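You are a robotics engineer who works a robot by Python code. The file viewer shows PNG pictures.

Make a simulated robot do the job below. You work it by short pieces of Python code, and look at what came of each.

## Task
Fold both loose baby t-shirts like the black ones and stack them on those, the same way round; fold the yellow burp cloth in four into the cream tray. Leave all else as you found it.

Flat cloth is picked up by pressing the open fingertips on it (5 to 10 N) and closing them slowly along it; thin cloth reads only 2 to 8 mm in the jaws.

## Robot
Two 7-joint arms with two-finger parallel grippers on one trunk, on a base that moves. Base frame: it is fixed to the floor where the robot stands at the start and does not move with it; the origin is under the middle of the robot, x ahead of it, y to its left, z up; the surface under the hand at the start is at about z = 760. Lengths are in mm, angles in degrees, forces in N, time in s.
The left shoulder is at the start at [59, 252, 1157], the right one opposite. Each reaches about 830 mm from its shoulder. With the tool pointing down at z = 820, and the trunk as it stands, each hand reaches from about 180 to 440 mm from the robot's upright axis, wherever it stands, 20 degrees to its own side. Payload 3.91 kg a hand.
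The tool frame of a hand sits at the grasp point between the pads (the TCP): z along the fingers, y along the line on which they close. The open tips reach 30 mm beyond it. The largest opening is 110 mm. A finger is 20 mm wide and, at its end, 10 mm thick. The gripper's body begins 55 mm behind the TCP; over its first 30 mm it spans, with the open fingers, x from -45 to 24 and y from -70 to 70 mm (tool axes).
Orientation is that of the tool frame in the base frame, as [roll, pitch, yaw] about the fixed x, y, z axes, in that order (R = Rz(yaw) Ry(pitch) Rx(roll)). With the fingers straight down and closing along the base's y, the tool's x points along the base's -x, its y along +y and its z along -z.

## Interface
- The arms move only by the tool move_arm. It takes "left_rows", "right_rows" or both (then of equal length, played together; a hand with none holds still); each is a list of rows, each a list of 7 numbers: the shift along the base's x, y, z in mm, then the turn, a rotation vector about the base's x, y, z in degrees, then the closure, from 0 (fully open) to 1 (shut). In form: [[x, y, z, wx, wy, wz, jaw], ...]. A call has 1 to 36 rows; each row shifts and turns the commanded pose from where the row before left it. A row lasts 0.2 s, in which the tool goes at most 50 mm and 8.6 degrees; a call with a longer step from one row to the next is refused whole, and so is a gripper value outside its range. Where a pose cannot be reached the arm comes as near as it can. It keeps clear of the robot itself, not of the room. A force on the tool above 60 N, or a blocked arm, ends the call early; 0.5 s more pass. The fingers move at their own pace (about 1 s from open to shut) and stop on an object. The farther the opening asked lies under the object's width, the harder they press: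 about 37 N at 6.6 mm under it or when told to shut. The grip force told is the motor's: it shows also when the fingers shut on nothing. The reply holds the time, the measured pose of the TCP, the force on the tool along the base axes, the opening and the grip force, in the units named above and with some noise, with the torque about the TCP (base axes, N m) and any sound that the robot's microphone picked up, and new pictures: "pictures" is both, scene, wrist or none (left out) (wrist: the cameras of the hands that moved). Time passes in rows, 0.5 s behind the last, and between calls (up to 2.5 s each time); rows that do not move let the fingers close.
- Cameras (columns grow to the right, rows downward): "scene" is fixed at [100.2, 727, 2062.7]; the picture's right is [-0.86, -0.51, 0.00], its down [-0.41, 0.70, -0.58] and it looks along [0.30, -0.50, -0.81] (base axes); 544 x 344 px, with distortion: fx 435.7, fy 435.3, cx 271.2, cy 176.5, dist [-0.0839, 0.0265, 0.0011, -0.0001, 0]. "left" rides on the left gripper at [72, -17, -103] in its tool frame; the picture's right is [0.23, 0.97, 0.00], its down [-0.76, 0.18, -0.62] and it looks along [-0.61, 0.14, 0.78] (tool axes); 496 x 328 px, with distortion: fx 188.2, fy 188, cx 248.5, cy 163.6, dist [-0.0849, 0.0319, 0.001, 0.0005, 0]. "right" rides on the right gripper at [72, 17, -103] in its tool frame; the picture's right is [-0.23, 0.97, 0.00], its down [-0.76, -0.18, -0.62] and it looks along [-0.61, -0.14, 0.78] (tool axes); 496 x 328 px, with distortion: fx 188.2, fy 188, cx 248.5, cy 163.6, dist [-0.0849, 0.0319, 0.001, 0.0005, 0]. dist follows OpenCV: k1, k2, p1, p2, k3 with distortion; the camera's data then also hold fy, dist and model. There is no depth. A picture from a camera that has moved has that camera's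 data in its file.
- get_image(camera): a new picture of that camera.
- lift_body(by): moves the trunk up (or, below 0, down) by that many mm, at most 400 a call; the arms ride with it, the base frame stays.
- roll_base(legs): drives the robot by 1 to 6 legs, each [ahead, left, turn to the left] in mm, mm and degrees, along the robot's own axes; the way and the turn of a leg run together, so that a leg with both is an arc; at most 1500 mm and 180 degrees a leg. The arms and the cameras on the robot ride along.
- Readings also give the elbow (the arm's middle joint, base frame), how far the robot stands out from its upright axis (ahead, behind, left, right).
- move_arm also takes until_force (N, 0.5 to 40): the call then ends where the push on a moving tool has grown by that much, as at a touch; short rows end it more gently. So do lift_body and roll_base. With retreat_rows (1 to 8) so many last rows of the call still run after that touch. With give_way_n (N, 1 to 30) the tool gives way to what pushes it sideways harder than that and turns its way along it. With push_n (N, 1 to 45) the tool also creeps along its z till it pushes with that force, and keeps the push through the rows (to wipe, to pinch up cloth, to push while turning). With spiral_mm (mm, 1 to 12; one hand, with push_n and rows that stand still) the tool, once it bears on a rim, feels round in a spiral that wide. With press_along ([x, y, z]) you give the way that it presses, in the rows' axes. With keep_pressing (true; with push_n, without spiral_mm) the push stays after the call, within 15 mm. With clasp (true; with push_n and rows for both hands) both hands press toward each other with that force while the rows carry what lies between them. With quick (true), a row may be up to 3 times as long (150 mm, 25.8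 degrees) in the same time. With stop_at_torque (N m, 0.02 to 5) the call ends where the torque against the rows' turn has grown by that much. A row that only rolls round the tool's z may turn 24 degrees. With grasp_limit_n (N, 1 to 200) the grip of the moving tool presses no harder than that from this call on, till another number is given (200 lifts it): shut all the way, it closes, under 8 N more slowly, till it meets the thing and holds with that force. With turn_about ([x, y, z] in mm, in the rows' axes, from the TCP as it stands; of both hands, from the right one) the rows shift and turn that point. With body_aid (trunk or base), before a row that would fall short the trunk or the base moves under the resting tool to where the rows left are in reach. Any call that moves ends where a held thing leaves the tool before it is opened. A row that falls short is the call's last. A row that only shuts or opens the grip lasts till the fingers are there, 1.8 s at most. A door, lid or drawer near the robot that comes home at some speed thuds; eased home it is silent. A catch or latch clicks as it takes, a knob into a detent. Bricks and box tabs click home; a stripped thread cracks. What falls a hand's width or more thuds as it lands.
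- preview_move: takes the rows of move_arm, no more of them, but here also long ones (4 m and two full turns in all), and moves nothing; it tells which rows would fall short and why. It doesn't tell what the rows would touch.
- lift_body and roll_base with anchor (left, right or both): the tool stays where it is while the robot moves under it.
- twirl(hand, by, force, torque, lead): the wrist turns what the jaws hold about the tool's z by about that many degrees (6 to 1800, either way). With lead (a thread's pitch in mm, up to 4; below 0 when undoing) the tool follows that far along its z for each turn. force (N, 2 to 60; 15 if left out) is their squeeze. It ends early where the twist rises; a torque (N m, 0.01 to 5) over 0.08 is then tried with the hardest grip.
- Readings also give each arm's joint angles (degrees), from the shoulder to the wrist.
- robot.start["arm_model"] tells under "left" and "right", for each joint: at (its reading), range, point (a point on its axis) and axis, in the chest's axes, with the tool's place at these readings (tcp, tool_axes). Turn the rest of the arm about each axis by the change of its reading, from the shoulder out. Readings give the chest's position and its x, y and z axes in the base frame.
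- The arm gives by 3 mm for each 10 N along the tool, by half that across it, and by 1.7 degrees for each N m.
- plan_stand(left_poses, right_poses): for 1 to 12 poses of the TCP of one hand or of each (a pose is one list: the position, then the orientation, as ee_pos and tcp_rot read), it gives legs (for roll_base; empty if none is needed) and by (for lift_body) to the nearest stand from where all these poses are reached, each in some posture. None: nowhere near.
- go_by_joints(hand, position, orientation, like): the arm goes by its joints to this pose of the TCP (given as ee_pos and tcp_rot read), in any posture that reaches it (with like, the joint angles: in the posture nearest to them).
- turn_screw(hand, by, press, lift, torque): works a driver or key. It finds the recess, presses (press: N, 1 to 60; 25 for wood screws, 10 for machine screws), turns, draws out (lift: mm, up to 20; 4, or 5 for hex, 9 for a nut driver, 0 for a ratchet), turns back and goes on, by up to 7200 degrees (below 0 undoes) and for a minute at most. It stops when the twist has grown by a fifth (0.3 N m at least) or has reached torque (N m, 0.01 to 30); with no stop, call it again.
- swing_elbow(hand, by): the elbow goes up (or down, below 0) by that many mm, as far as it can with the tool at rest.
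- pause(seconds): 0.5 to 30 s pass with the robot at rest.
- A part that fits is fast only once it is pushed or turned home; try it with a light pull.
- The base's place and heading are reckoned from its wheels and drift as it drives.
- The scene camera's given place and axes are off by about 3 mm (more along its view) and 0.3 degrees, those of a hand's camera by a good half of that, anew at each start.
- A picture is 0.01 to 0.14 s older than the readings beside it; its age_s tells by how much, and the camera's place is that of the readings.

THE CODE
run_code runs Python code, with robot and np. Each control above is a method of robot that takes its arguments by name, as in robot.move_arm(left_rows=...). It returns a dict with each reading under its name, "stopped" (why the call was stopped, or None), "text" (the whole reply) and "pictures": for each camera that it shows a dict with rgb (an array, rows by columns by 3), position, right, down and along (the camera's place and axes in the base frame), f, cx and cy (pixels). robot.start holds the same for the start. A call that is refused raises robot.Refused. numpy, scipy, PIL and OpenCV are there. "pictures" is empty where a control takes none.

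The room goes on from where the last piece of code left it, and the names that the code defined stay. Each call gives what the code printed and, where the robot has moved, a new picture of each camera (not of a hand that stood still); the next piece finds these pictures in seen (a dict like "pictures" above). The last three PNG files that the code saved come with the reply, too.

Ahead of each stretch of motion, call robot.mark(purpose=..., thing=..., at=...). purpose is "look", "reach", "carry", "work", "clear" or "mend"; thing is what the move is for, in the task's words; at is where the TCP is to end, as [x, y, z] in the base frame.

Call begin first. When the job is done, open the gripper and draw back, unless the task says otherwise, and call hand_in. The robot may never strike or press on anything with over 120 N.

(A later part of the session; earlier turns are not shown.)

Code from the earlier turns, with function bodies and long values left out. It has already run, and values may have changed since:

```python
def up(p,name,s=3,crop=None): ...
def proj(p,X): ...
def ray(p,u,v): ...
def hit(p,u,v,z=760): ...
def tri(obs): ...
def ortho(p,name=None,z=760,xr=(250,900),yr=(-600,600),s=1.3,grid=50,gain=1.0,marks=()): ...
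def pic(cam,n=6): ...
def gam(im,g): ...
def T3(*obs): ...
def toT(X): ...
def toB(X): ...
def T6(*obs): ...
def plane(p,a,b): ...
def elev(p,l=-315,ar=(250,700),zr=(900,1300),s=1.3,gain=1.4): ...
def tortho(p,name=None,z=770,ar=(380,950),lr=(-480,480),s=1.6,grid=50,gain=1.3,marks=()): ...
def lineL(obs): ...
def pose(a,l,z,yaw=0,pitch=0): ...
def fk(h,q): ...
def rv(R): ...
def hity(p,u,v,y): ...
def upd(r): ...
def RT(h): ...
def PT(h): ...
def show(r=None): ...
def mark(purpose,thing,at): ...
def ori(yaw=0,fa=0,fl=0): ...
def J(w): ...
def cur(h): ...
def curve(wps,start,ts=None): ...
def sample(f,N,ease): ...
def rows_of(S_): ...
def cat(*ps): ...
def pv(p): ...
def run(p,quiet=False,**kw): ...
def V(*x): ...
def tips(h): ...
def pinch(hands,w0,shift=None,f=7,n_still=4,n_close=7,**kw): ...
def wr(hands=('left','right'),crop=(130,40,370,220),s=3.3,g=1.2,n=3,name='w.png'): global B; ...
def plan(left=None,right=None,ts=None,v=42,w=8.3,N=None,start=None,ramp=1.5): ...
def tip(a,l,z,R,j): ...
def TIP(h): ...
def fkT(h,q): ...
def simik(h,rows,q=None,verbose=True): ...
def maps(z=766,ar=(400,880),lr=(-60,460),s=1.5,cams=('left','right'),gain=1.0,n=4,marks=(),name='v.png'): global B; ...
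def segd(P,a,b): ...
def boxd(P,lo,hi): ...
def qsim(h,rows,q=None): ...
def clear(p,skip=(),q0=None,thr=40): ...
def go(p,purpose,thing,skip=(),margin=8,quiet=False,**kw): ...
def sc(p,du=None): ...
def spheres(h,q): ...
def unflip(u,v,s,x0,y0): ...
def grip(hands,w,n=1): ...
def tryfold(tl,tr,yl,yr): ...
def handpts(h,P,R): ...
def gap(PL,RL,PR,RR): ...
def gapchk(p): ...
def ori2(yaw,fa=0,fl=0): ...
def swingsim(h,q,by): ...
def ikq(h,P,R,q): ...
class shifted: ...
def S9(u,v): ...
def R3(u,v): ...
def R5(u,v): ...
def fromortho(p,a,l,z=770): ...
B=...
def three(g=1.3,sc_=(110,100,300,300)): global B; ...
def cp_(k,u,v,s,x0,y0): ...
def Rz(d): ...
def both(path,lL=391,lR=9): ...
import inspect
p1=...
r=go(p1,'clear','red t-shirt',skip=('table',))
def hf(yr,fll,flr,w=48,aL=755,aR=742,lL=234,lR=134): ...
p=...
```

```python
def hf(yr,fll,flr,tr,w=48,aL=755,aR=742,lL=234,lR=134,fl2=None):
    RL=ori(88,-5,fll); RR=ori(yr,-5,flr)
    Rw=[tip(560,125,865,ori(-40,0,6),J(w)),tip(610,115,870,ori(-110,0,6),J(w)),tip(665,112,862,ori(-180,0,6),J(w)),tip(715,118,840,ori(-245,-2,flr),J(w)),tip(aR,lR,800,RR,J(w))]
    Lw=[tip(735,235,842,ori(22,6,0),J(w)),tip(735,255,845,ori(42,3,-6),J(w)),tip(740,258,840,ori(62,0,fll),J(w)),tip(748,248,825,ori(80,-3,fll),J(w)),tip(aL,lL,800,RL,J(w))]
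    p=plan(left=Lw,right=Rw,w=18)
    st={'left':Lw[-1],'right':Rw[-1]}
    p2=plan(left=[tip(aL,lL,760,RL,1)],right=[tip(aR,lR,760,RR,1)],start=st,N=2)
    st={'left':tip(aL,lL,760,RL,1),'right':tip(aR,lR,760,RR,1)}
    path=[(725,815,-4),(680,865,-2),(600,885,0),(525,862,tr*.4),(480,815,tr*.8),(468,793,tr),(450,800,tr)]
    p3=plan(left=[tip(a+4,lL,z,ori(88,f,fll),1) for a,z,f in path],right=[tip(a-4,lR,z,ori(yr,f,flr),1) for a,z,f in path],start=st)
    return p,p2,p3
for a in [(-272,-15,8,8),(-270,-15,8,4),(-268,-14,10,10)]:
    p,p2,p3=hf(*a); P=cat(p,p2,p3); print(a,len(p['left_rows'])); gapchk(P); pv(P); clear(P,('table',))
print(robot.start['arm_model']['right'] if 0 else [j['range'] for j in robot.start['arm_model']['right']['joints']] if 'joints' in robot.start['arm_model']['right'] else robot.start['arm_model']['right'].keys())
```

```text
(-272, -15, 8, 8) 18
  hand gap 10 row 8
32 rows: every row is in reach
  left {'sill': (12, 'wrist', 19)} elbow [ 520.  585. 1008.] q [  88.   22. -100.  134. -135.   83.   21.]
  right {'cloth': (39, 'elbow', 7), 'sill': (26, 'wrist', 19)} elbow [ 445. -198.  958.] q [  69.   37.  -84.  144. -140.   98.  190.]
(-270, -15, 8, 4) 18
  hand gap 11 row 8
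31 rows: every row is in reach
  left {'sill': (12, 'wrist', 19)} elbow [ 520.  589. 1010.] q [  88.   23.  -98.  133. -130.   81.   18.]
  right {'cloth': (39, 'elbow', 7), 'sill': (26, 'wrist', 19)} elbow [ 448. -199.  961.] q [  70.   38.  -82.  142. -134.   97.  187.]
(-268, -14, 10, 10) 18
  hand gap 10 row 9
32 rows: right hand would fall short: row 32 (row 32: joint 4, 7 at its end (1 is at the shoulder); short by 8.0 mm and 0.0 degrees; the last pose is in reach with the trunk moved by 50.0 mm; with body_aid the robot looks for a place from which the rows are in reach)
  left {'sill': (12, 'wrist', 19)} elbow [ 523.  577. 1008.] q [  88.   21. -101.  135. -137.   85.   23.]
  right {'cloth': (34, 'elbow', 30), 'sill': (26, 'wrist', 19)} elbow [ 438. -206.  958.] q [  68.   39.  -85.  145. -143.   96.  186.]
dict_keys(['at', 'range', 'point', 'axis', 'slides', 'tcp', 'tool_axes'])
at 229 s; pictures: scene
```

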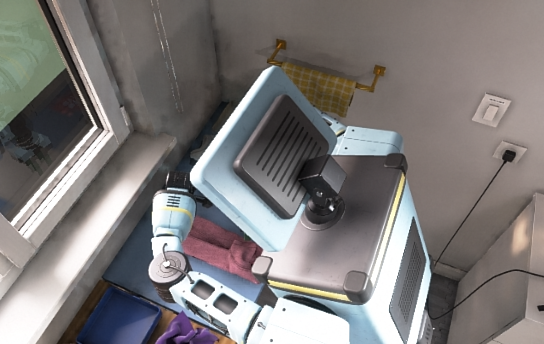

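```python
w=48; RL=ori(88,-5,-15); RR=ori(-269,-5,8)
Rw=[tip(550,122,865,ori(-40,0,6),J(w)),tip(595,112,870,ori(-110,0,5),J(w)),tip(655,112,862,ori(-180,0,6),J(w)),tip(712,118,840,ori(-243,-2,8),J(w)),tip(742,134,797,RR,J(w))]
Lw=[tip(742,250,842,ori(20,5,-2),J(w)),tip(745,285,842,ori(38,3,-8),J(w)),tip(745,283,836,ori(60,0,-13),J(w)),tip(749,258,822,ori(80,-3,-15),J(w)),tip(754,234,797,RL,J(w))]
p=plan(left=Lw,right=Rw,w=18); g=gapchk(p)
if g>=10:
    r=go(p,'reach','red t-shirt, hem corners',skip=('table',),quick=True)
    if r: maps(z=768,ar=(640,840),lr=(60,310),s=3)
```

```text
hand gap 15 row 18
18 rows: every row is in reach
  left {'sill': (16, 'wrist', 18)} elbow [ 556.  506. 1053.] q [ 96.   9. -84.  59. -94.  75. -44.]
  right {'cloth': (35, 'elbow', 6), 'sill': (29, 'wrist', 18)} elbow [ 536. -107. 1019.] q [  87.   20.  -69.   73. -109.   89.  137.]
left P [756.  240.9 825.9] z [-0.09 -0.25 -0.96] y [-1.    0.05  0.08] F [0.2 0.8 0. ] w 46.2 g 0.0 elb [ 556.  504. 1053.] q [ 96.   8. -83.  59. -94.  76. -45.]
right P [744.5 129.3 826.3] z [-0.09  0.14 -0.99] y [-1.   -0.02  0.08] F [ 0.1 -0.6  0. ] w 46.2 g 0.1 elb [ 535. -108. 1020.] q [  88.   20.  -70.   73. -108.   89.  138.]
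t 233.4 base [154.7, 252.5, 8.1] chest [ 224.  230. 1166.]
  > left joints allow a turn about the tool's z of: [120.0, -220.0]
  > right joints allow a turn about the tool's z of: [60.0, -310.0]
  > stops so far: 1
at 233 s; pictures: scene, right, left, v.png
```

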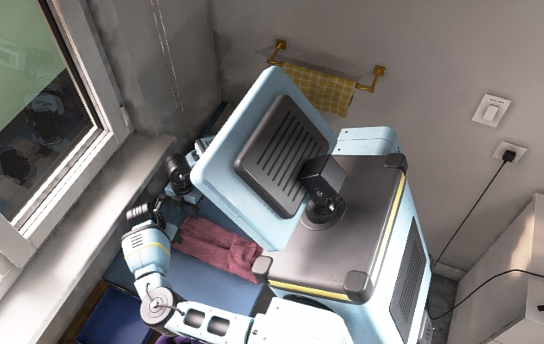

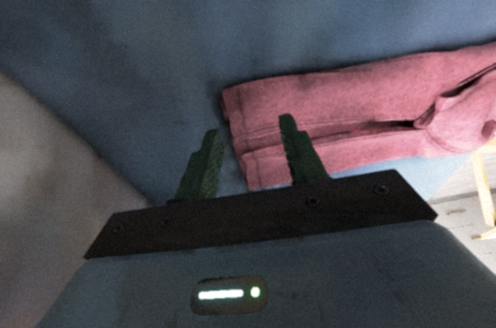

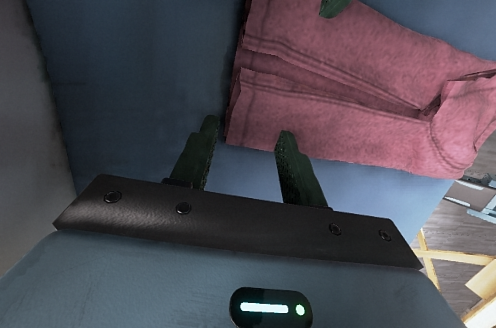

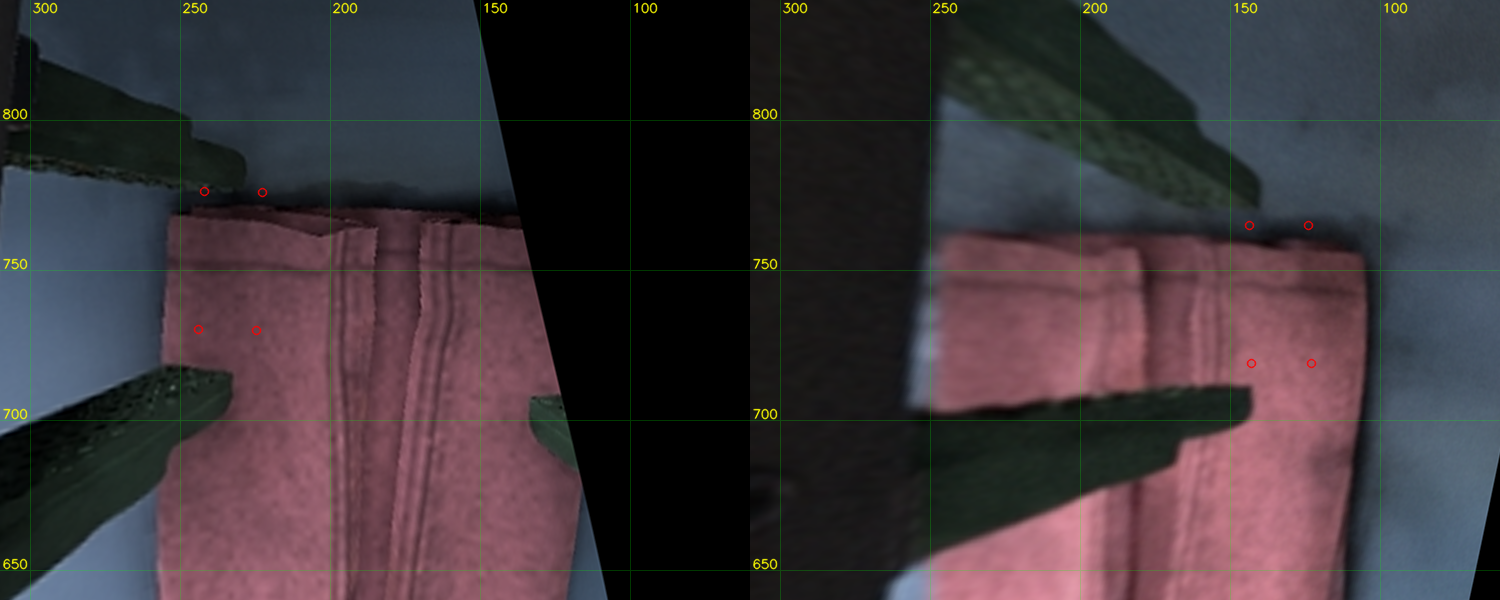

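```python
p=plan(left=[tip(757,236,772,RL,J(48))],right=[tip(745,131,771,RR,J(48))],v=20); gapchk(p)
r=go(p,'reach','red t-shirt, hem corners',skip=('table',),quiet=True)
if r:
    mark('work','red t-shirt, pinch hem corners',V(745,242,790))
    r=pinch(['left','right'],48,shift={'left':V(-14,0,0),'right':V(-14,0,0)},f=7.5)
    wr()
```

```text
hand gap 17 row 1
2 rows: every row is in reach
  left {'sill': (11, 'wrist', 2)} elbow [ 553.  498. 1042.] q [ 94.   7. -84.  55. -95.  73. -47.]
  right {'sill': (24, 'wrist', 2)} elbow [ 533. -103. 1011.] q [  86.   19.  -71.   69. -109.   86.  135.]
left P [746.1 239.5 792. ] z [-0.08 -0.27 -0.96] y [-1.    0.04  0.07] F [ 1.6 -0.1  6.7] w 5.5 g 6.8 elb [ 550.  507. 1034.] q [ 92.   9. -85.  60. -96.  72. -44.]
right P [733.5 129.5 788.7] z [-0.08  0.14 -0.99] y [-1.   -0.03  0.08] F [1.6 0.2 6.9] w 7.4 g 7.9 elb [ 526. -109. 1002.] q [  84.   20.  -71.   73. -110.   85.  136.]
t 236.8 base [154.7, 252.5, 8.1] chest [ 223.  230. 1166.]
  > left joints allow a turn about the tool's z of: [120.0, -220.0]
  > right joints allow a turn about the tool's z of: [40.0, -310.0]
  > stops so far: 1
at 237 s; pictures: scene, right, left, w.png
```

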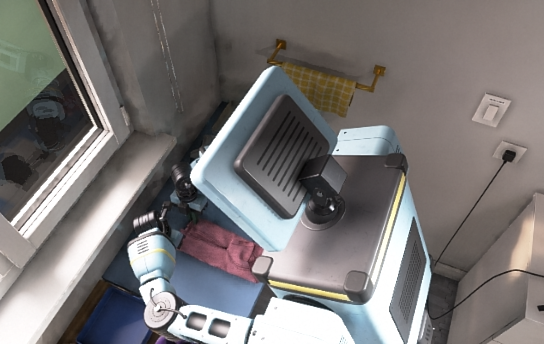

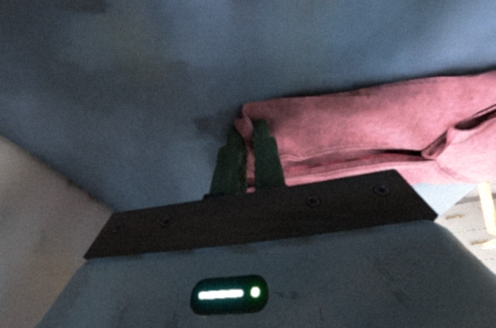

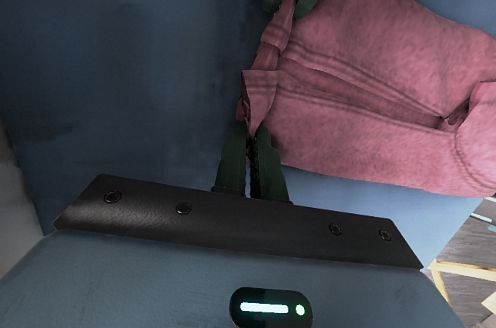

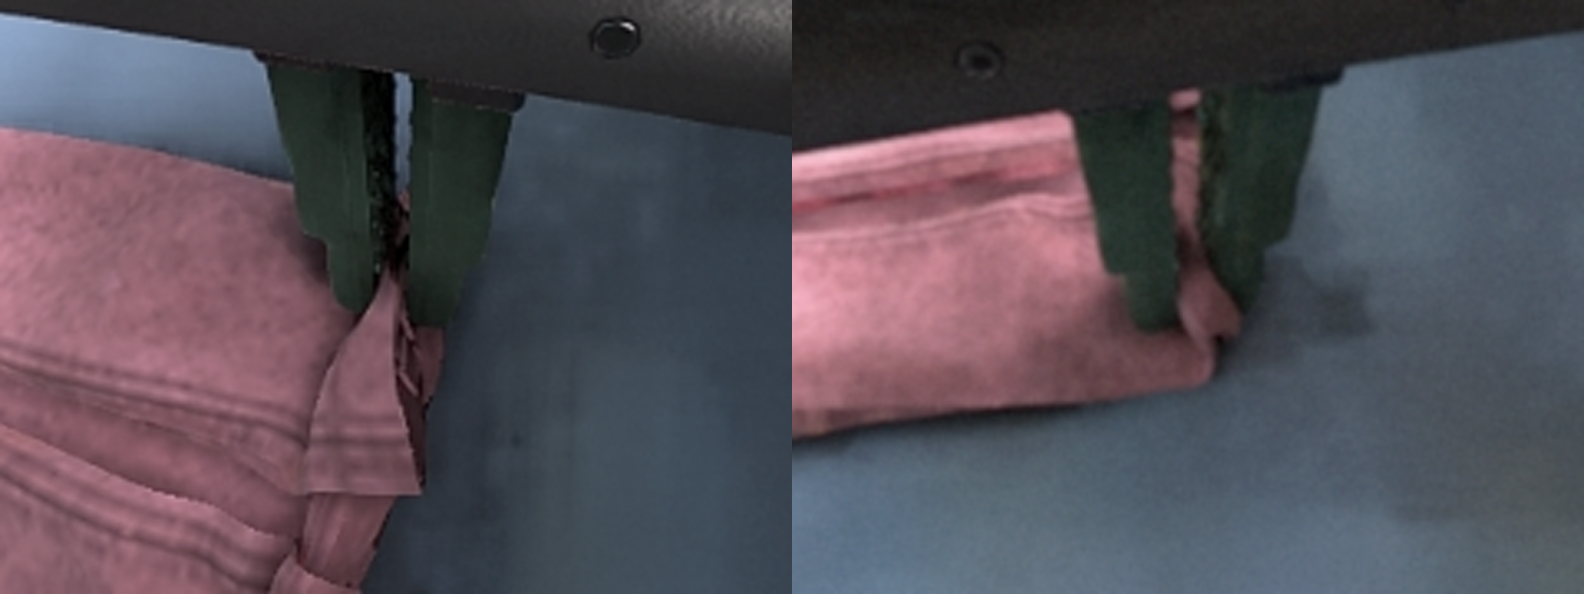

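```python
path=[(715,812,-4),(672,860,-2),(600,882,0),(530,860,2),(488,822,5),(472,797,6)]
p=plan(left=[tip(a+10,232,z+2,ori(88,f,-15),1) for a,z,f in path],right=[tip(a,133,z,ori(-269,f,8),1) for a,z,f in path],v=36)
gapchk(p)
r=go(p,'work','red t-shirt, fold in half',skip=('table',))
if r: maps(z=780,ar=(380,700),lr=(60,310),s=2.6)
```

```text
hand gap 15 row 2
12 rows: every row is in reach
  left {'sill': (29, 'wrist', 1)} elbow [ 523.  591. 1018.] q [  89.   24.  -98.  129. -130.   79.   16.]
  right {'cloth': (39, 'elbow', 11)} elbow [ 450. -203.  968.] q [  71.   38.  -81.  139. -134.   94.  183.]
left P [476.8 239.7 823.7] z [ 0.1  -0.25 -0.96] y [-0.99  0.02 -0.11] F [-0.1 -0.6  0.3] w 5.2 g 4.4 elb [ 520.  590. 1012.] q [  88.   24.  -98.  129. -130.   80.   15.]
right P [467.4 128.  823.3] z [ 0.09  0.14 -0.99] y [-1.   -0.01 -0.09] F [ 0.2  0.3 -0.1] w 6.7 g 5.5 elb [ 401. -187.  913.] q [  55.   34.  -66.  139. -139.  104.  172.]
t 239.9 base [154.7, 252.5, 8.1] chest [ 224.  230. 1166.]
  > left joints allow a turn about the tool's z of: [240.0, -200.0]
  > right joints allow a turn about the tool's z of: [10.0, -360.0]
  > stops so far: 1
at 241 s; pictures: scene, right, left, v.png
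```

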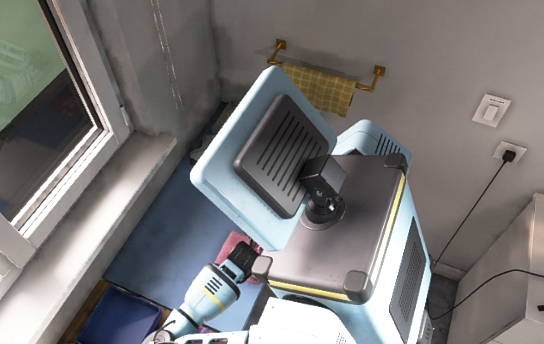

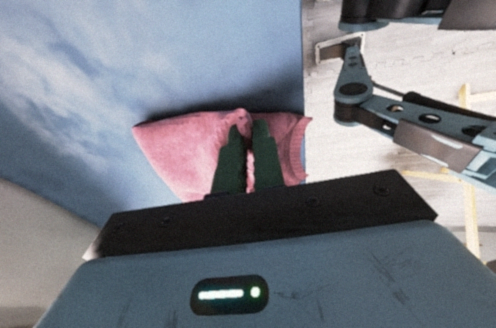

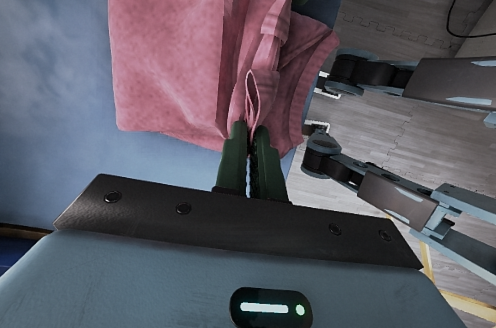

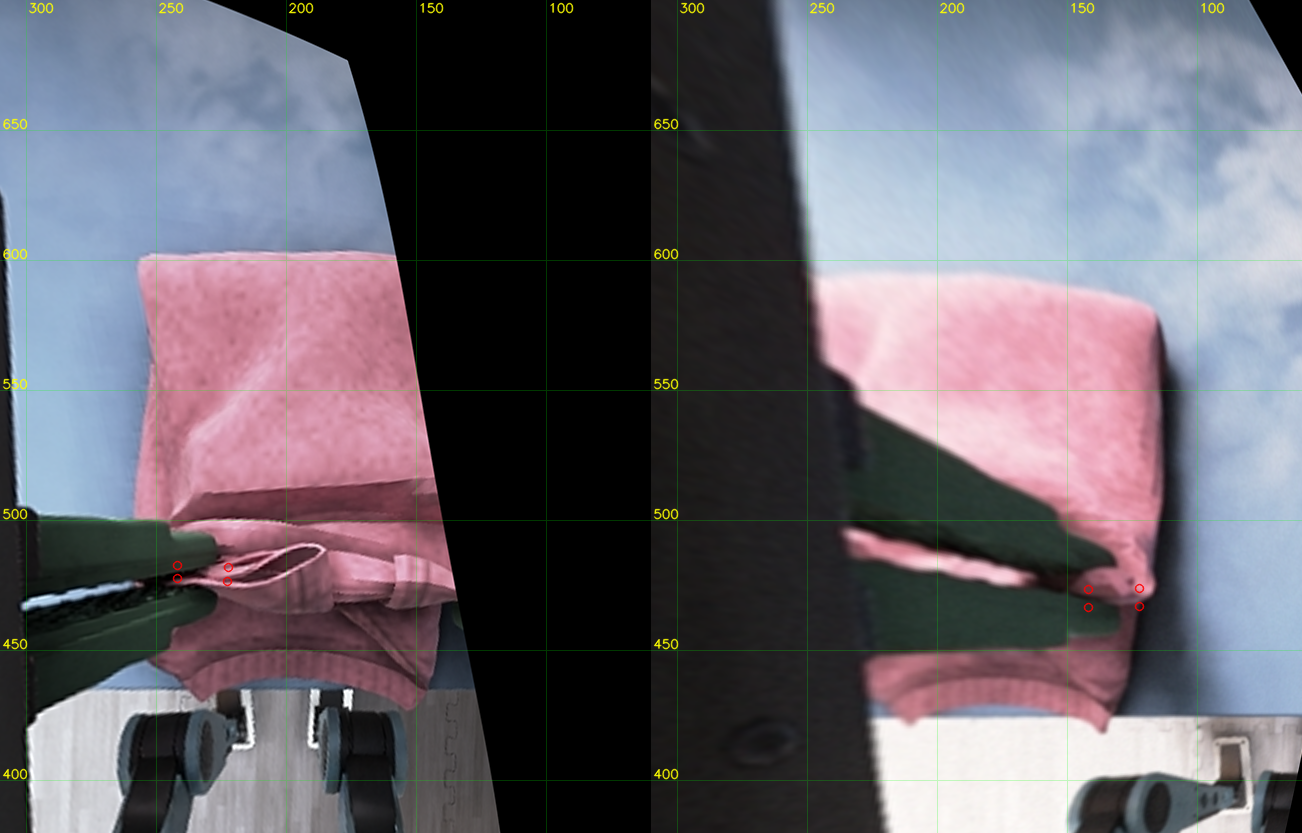

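```python
up(gam(B['left']['rgb'],1.0) if 0 else B['left'],'a.png',s=5,crop=(100,0,345,190))
up(B['right'],'b.png',s=6,crop=(125,90,325,205))
```

```text
at 241 s; pictures: a.png, b.png
```

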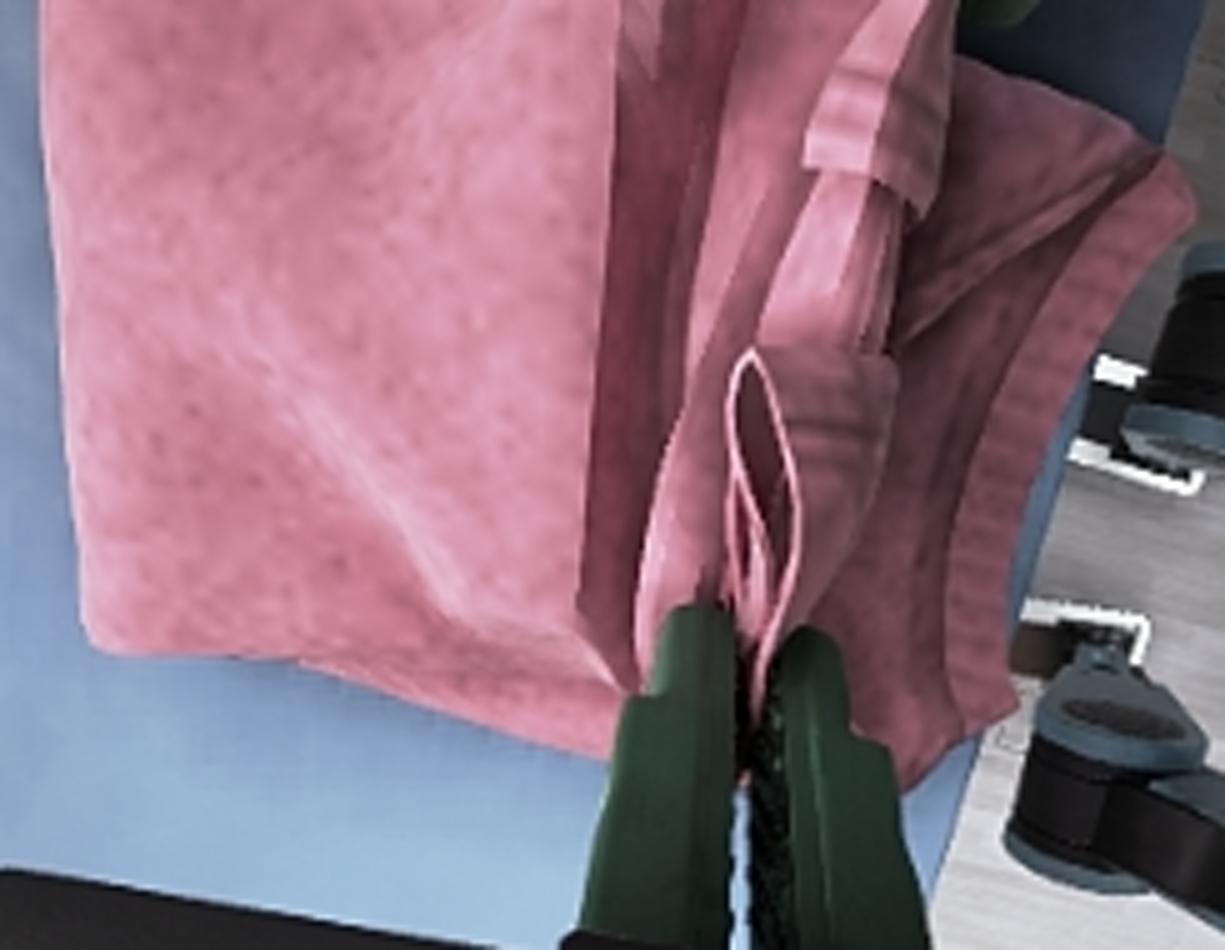

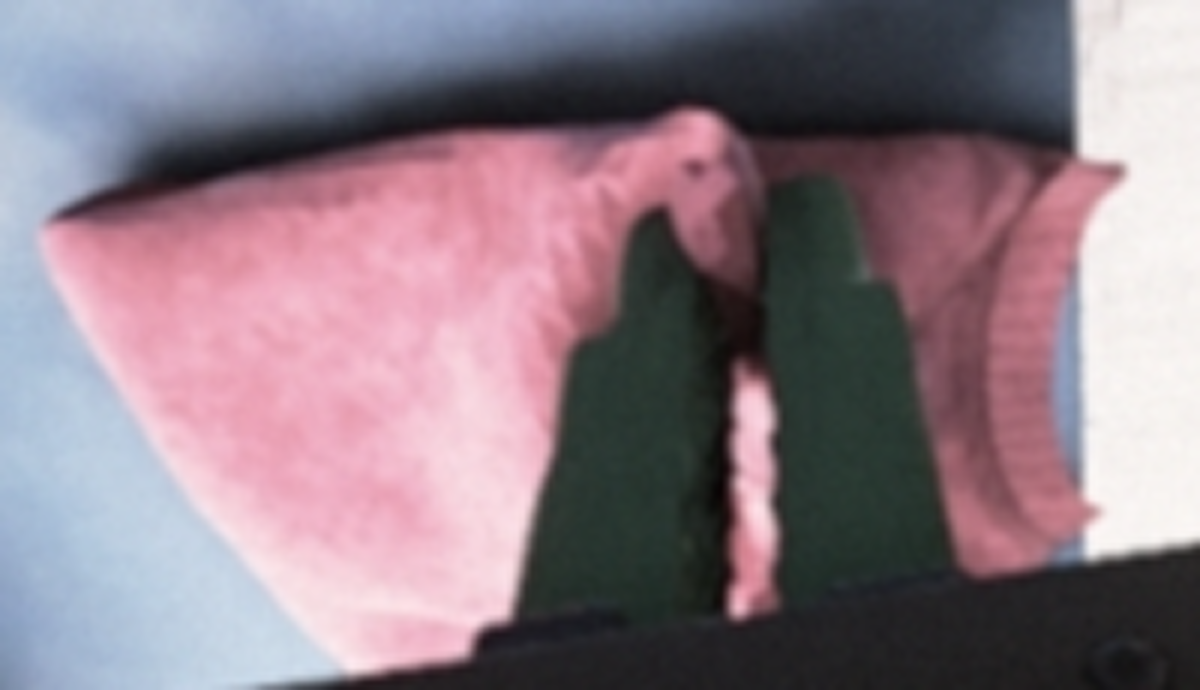

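```python
pa=[(469,794,5,12),(463,794,4,22),(450,795,2,24),(440,803,0,24),(445,830,0,30)]
p1=plan(left=[tip(a+10,232,z+1,ori(88,f,-15),J(w)) for a,z,f,w in pa],right=[tip(a,133,z,ori(-268,f,8),J(w)) for a,z,f,w in pa],N=7,ramp=0)
st={'left':tip(455,232,831,ori(88,0,-15),J(30)),'right':tip(445,133,830,ori(-268,0,8),J(30))}
p2=plan(left=[tip(470,300,865,ori(88,0,-15),J(40)),tip(490,385,885,ori(88,0,-15),J(44))],right=[tip(505,150,850,ori(-269,-5,4),J(40)),tip(580,185,835,ori(-270,-12,0),J(44))],start=st)
p=cat(p1,p2); gapchk(p); t=pv(p); c=clear(p,('table',))
if 'every row' in t and c>8:
    mark('clear','red t-shirt',V(445,129,860)); run(p1,quiet=True)
    r=go(p2,'reach','red t-shirt, fold edge',skip=('table',))
    if r: maps(z=778,ar=(380,700),lr=(60,330),s=2.6)
```

```text
hand gap 14 row 1
13 rows: right hand would fall short: row 8, 9 (row 8: joint 4, 6, 7 at its end (1 is at the shoulder); short by 8.0 mm and 1.0 degrees; another posture of the arm reaches the last pose; with body_aid the robot looks for a place from which the rows are in reach)
  left {} elbow [ 436.  746. 1097.] q [  97.   57.  -86.  143. -103.   76.   -7.]
  right {} elbow [500. -79. 951.] q [  73.   15.  -59.  103. -116.  116.  164.]
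at 244 s; pictures: scene
```

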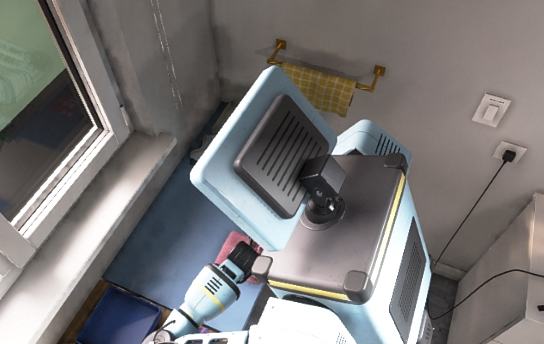

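```python
print(robot.start['arm_model']['right']['range'])
def mk(zs,yw,fl_):
    pa=[(469,794,5,12),(463,794,4,22),(450,795,1,24),(440,802,-2,24),(448,zs,-4,30)]
    p1=plan(left=[tip(a+10,232,z+1,ori(88,f,-15),J(w)) for a,z,f,w in pa],right=[tip(a,133,z,ori(-268+(yw+268)*i/4,f,8),J(w)) for i,(a,z,f,w) in enumerate(pa)],N=7,ramp=0)
    st={'left':tip(458,232,zs+1,ori(88,-4,-15),J(30)),'right':tip(448,133,zs,ori(yw,-4,8),J(30))}
    p2=plan(left=[tip(475,300,860,ori(88,0,-15),J(40)),tip(500,385,875,ori(88,0,-15),J(44))],right=[tip(510,148,830,ori(yw,-5,fl_),J(40)),tip(580,185,822,ori(-270,-10,0),J(44))],start=st)
    return p1,p2
for a in [(822,-262,7),(822,-255,7)]:
    p1,p2=mk(*a); p=cat(p1,p2); gapchk(p); t=pv(p); c=clear(p,('table',))
```

```text
[[-66.0, 170.0], [-23.0, 147.0], [-147.0, 147.0], [2.0, 144.0], [-164.0, 164.0], [-115.0, 115.0], [-172.0, 172.0]]
  hand gap 12 row 6
13 rows: every row is in reach
  left {} elbow [ 437.  744. 1094.] q [  97.   56.  -87.  141. -104.   75.   -8.]
  right {} elbow [497. -84. 948.] q [  72.   16.  -61.  104. -118.  114.  164.]
  hand gap 7 row 7
13 rows: every row is in reach
  left {} elbow [ 437.  744. 1094.] q [  97.   56.  -87.  141. -104.   75.   -8.]
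  right {} elbow [498. -85. 949.] q [  73.   16.  -61.  104. -118.  113.  164.]
at 246 s; pictures: scene
```

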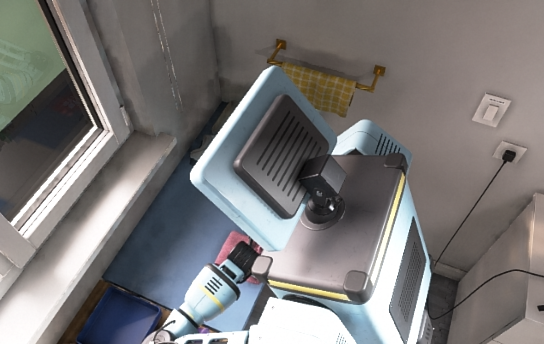

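```python
p1,p2=mk(822,-262,7)
mark('clear','red t-shirt',V(450,129,852)); run(p1,quiet=True)
r=go(p2,'reach','red t-shirt, fold edge',skip=('table',))
if r: maps(z=778,ar=(380,700),lr=(60,330),s=2.6)
```

```text
6 rows: every row is in reach
  left {} elbow [ 436.  745. 1093.] q [  96.   57.  -86.  141. -104.   75.   -9.]
  right {} elbow [496. -83. 947.] q [  72.   15.  -60.  104. -119.  114.  164.]
left P [500.2 394.1 903.8] z [-0.   -0.26 -0.97] y [-1.    0.03 -0.01] F [0.2 0.4 0.1] w 42.9 g 0.1 elb [ 436.  745. 1096.] q [  97.   57.  -87.  141. -104.   75.   -9.]
right P [585.4 185.3 851.2] z [-0.17 -0.01 -0.99] y [-0.99 -0.    0.17] F [ 0.  -0.7  0.3] w 43.7 g 0.1 elb [517. -99. 981.] q [  80.   19.  -70.  103. -111.  106.  168.]
t 249.7 base [154.7, 252.5, 8.1] chest [ 224.  230. 1167.]
  > left joints allow a turn about the tool's z of: [160.0, -180.0]
  > right joints allow a turn about the tool's z of: [10.0, -340.0]
  > stops so far: 1
at 250 s; pictures: scene, right, left, v.png
```

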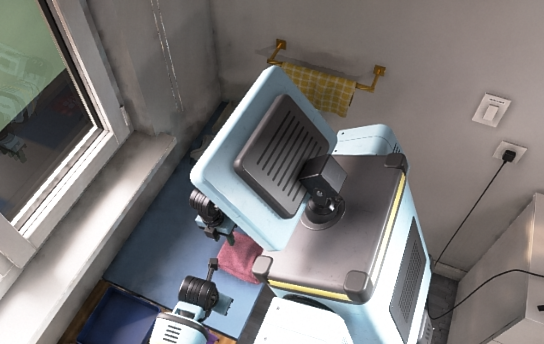

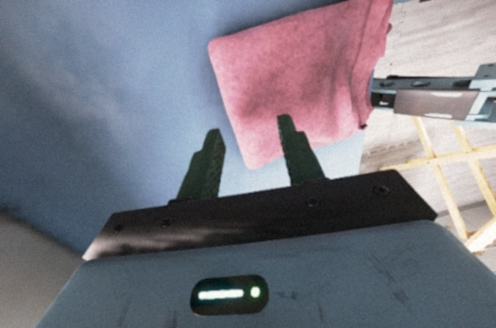

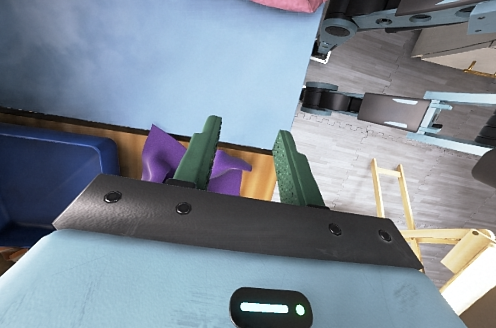

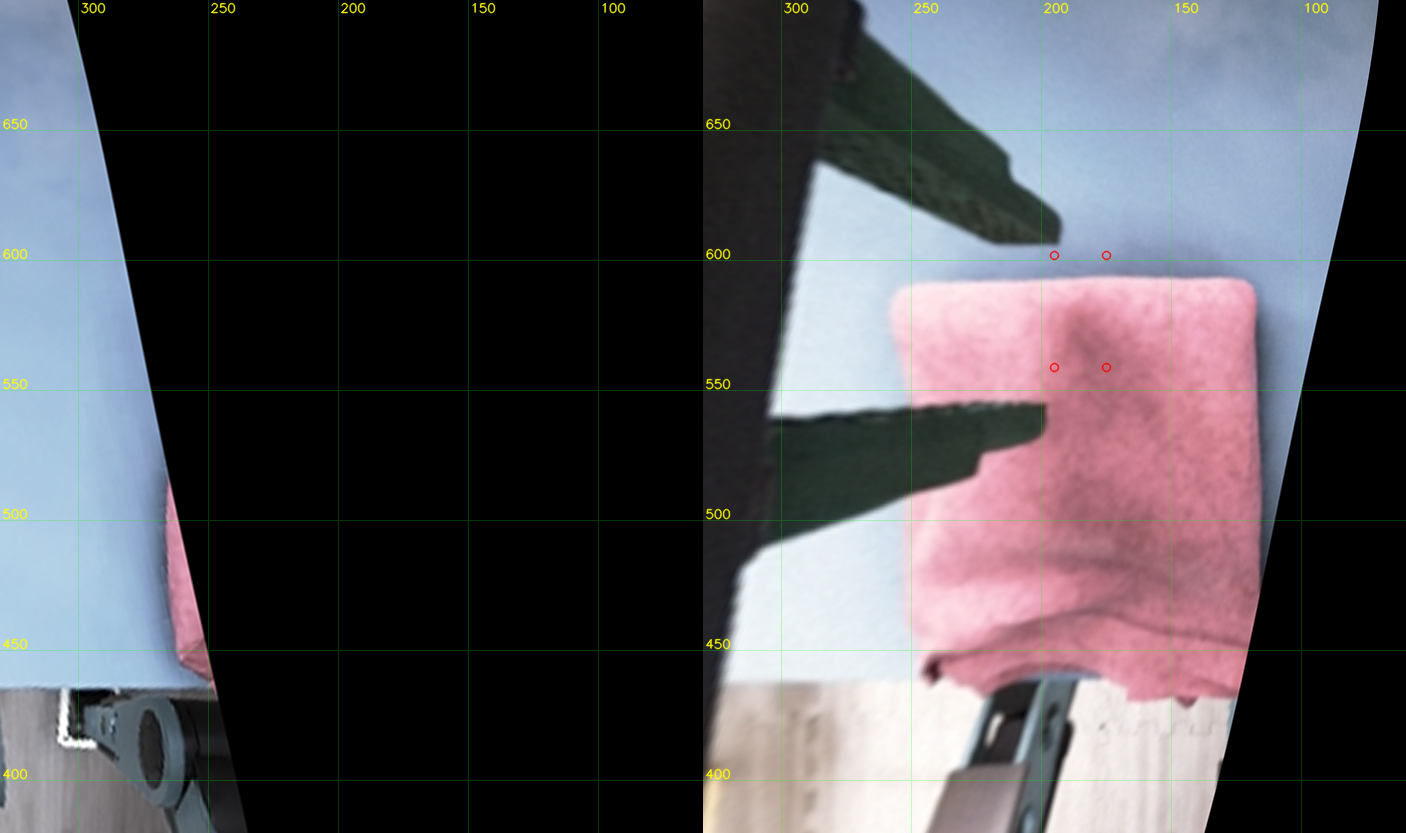

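```python
p=plan(right=[tip(581,187,776,ori(-270,-12,0),J(44))],v=25)
r=go(p,'reach','red t-shirt, fold edge',skip=('table',),quiet=True)
if r:
    mark('work','red t-shirt, pinch fold edge',V(575,187,792))
    r=pinch(['right'],44,shift={'right':V(-12,0,0)},f=8,n_still=5)
    wr(('right',))
```

```text
2 rows: every row is in reach
  right {} elbow [506. -96. 965.] q [  77.   18.  -72.   98. -114.  102.  163.]
left P [500.  393.8 903.5] z [-0.   -0.26 -0.97] y [-1.    0.03 -0.01] F [0.2 0.5 0.1] w 42.9 g 0.0 elb [ 436.  745. 1095.] q [  97.   57.  -87.  141. -104.   75.   -9.]
right P [573.3 187.4 794.3] z [-0.2   0.01 -0.98] y [-0.98 -0.    0.2 ] F [ 1.9 -0.8  7.7] w 7.4 g 18.2 elb [ 499. -100.  957.] q [  75.   19.  -72.  100. -115.  100.  164.]
t 253.3 base [154.7, 252.5, 8.1] chest [ 223.  230. 1167.]
  > right joints allow a turn about the tool's z of: [10.0, -340.0]
  > stops so far: 1
at 254 s; pictures: scene, right, w.png
```

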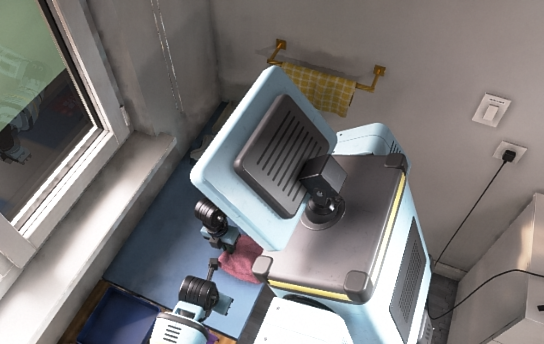

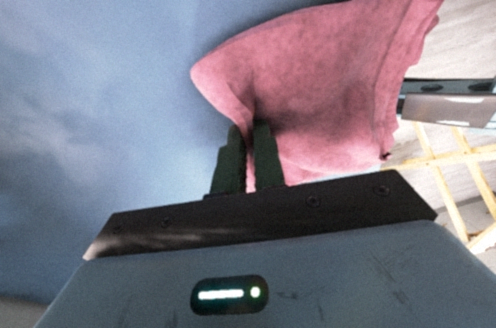

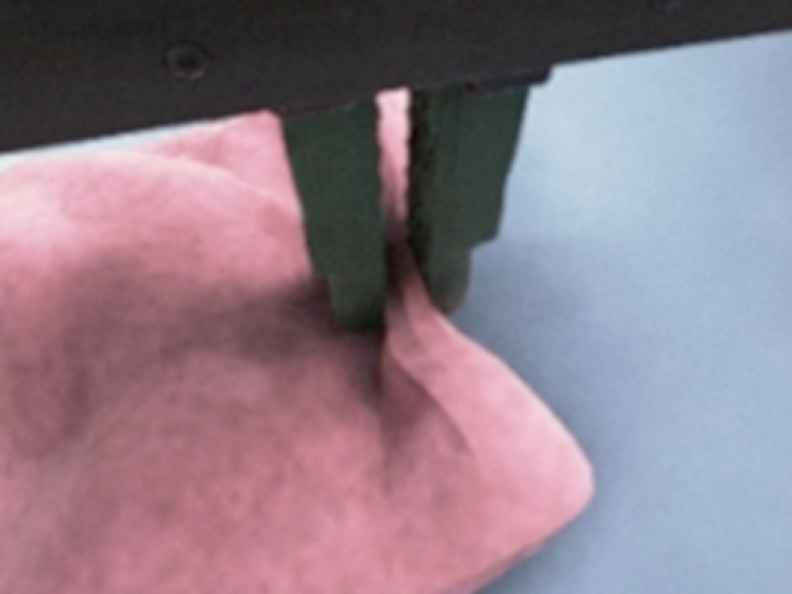

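```python
p=plan(right=[tip(562,187,810,ori(-270,-9,0),1),tip(548,187,880,ori(-270,-2,0),1),tip(560,180,945,ori(-270,8,0),1),tip(600,165,1000,ori(-270,18,0),1)],v=34)
r=go(p,'carry','red t-shirt',skip=('table',))
import types
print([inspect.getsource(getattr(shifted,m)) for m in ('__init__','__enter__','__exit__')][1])
def place_path():
    return [tip(730,20,1022,ori(-271,25,-4),1),tip(826,-126,1018,ori(-272,32,-8),1),tip(858,-131,993,ori(-272,60,-10),1),tip(864,-131,968,ori(-272,60,-10),1),tip(820,-130,943,ori(-272,50,-12),1),tip(762,-129,902,ori(-272,38,-14),1),tip(706,-128,851,ori(-272,25,-14),1)]
for d in [(0,0),(-30,40),(-60,66)]:
    with shifted(*d):
        p=plan(right=place_path()); print(d); clear(p,('table',),thr=60)
```

```text
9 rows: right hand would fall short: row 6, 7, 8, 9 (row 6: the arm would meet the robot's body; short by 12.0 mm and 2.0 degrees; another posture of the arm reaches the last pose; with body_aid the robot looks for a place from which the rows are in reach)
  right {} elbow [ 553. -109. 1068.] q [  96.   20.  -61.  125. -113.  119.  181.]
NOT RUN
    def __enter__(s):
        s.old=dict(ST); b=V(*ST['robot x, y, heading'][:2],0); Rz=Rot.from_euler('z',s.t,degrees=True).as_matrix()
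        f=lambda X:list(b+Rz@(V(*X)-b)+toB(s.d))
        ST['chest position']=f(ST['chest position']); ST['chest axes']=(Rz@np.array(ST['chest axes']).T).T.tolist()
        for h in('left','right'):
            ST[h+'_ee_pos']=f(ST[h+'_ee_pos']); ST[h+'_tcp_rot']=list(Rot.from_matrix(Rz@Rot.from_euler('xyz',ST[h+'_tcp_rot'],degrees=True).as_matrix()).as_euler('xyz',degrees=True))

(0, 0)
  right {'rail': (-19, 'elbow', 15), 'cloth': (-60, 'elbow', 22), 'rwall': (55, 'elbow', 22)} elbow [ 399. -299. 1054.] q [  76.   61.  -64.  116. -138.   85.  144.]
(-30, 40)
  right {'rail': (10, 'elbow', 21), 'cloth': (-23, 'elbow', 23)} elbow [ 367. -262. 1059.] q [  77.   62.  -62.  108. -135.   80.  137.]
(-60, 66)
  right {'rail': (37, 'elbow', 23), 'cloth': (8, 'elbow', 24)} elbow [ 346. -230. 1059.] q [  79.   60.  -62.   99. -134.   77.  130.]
at 254 s; pictures: scene
```

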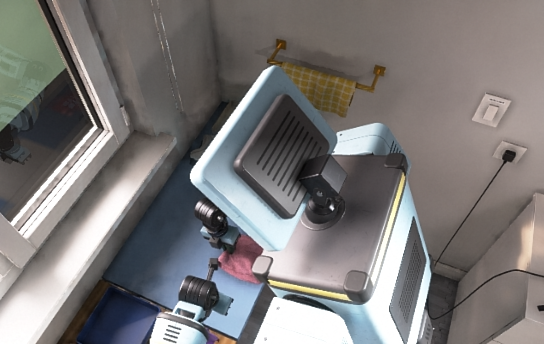

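```python
cands={'A':[tip(568,186,810,ori(-269,-9,0),1),tip(578,175,880,ori(-266,-2,0),1),tip(615,145,945,ori(-264,8,0),1),tip(665,105,1000,ori(-264,18,0),1)],
'B':[tip(568,186,810,ori(-269,-9,0),1),tip(585,182,880,ori(-264,2,4),1),tip(625,165,945,ori(-260,14,8),1),tip(680,130,1000,ori(-260,25,8),1)]}
for k,wp in cands.items():
    p=plan(right=wp,v=34); print(k); pv(p); clear(p,('table',),thr=60)
for d in [(-60,66),(-70,80),(-80,90)]:
    with shifted(*d):
        p=plan(right=place_path()); print(d); clear(p,('table',),thr=60)
```

```text
A
10 rows: every row is in reach
  right {} elbow [ 534. -168. 1079.] q [  96.   31.  -59.  119. -114.  112.  159.]
B
10 rows: every row is in reach
  right {'cloth': (58, 'elbow', 10)} elbow [ 527. -174. 1069.] q [  94.   32.  -59.  121. -120.  103.  156.]
(-60, 66)
  right {'rail': (37, 'elbow', 23), 'cloth': (8, 'elbow', 24)} elbow [ 346. -230. 1059.] q [  79.   60.  -62.   99. -134.   77.  130.]
(-70, 80)
  right {'rail': (50, 'elbow', 23), 'cloth': (23, 'elbow', 24)} elbow [ 338. -215. 1060.] q [  79.   60.  -61.   96. -133.   76.  128.]
(-80, 90)
  right {'cloth': (35, 'elbow', 24)} elbow [ 333. -203. 1060.] q [  80.   59.  -61.   92. -132.   74.  125.]
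at 254 s; pictures: scene
```

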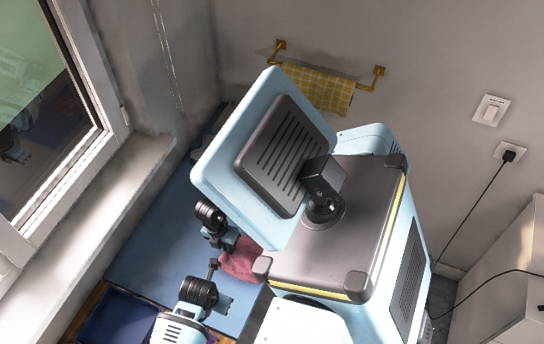

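```python
p=plan(right=cands['A'],v=32)
r=go(p,'carry','red t-shirt',skip=('table',))
if r:
    mark('carry','red t-shirt',PT('right')+V(-70,80,0))
    r=upd(robot.roll_base(legs=[[-70,80,0]])); show(r)
    three(sc_=(130,130,320,330))
```

```text
10 rows: every row is in reach
  right {} elbow [ 534. -168. 1079.] q [  96.   31.  -59.  119. -114.  112.  159.]
left P [500.3 393.8 903.6] z [-0.   -0.26 -0.97] y [-1.    0.03 -0.01] F [ 0.   0.3 -0.5] w 42.9 g 0.0 elb [ 436.  745. 1096.] q [  97.   57.  -87.  140. -104.   75.   -9.]
right P [ 654.   104.  1025.7] z [ 0.31 -0.   -0.95] y [-0.95 -0.1  -0.3 ] F [-0.4 -0.6  0. ] w 7.0 g 16.1 elb [ 533. -183. 1115.] q [ 104.   34.  -69.  119. -109.  105.  163.]
t 256.6 base [154.7, 252.5, 8.1] chest [ 224.  230. 1167.]
  > right joints allow a turn about the tool's z of: [10.0, -340.0]
  > stops so far: 1
left P [428.9 479.4 903.4] z [-0.   -0.26 -0.97] y [-1.    0.03 -0.01] F [ 0.2  0.5 -0.1] w 42.9 g 0.0 elb [ 365.  830. 1095.] q [  97.   56.  -87.  140. -104.   75.   -9.]
right P [ 583.3  190.8 1025.8] z [ 0.31 -0.01 -0.95] y [-0.95 -0.1  -0.31] F [-0.3 -0.6 -0.2] w 7.0 g 16.5 elb [ 464.  -96. 1115.] q [ 104.   34.  -69.  119. -109.  105.  163.]
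t 258.4 base [71.9, 324.3, 8.3] chest [ 152.  315. 1167.]
  > stops so far: 1
at 260 s; pictures: scene, right, left, l.png, r.png, s.png
```

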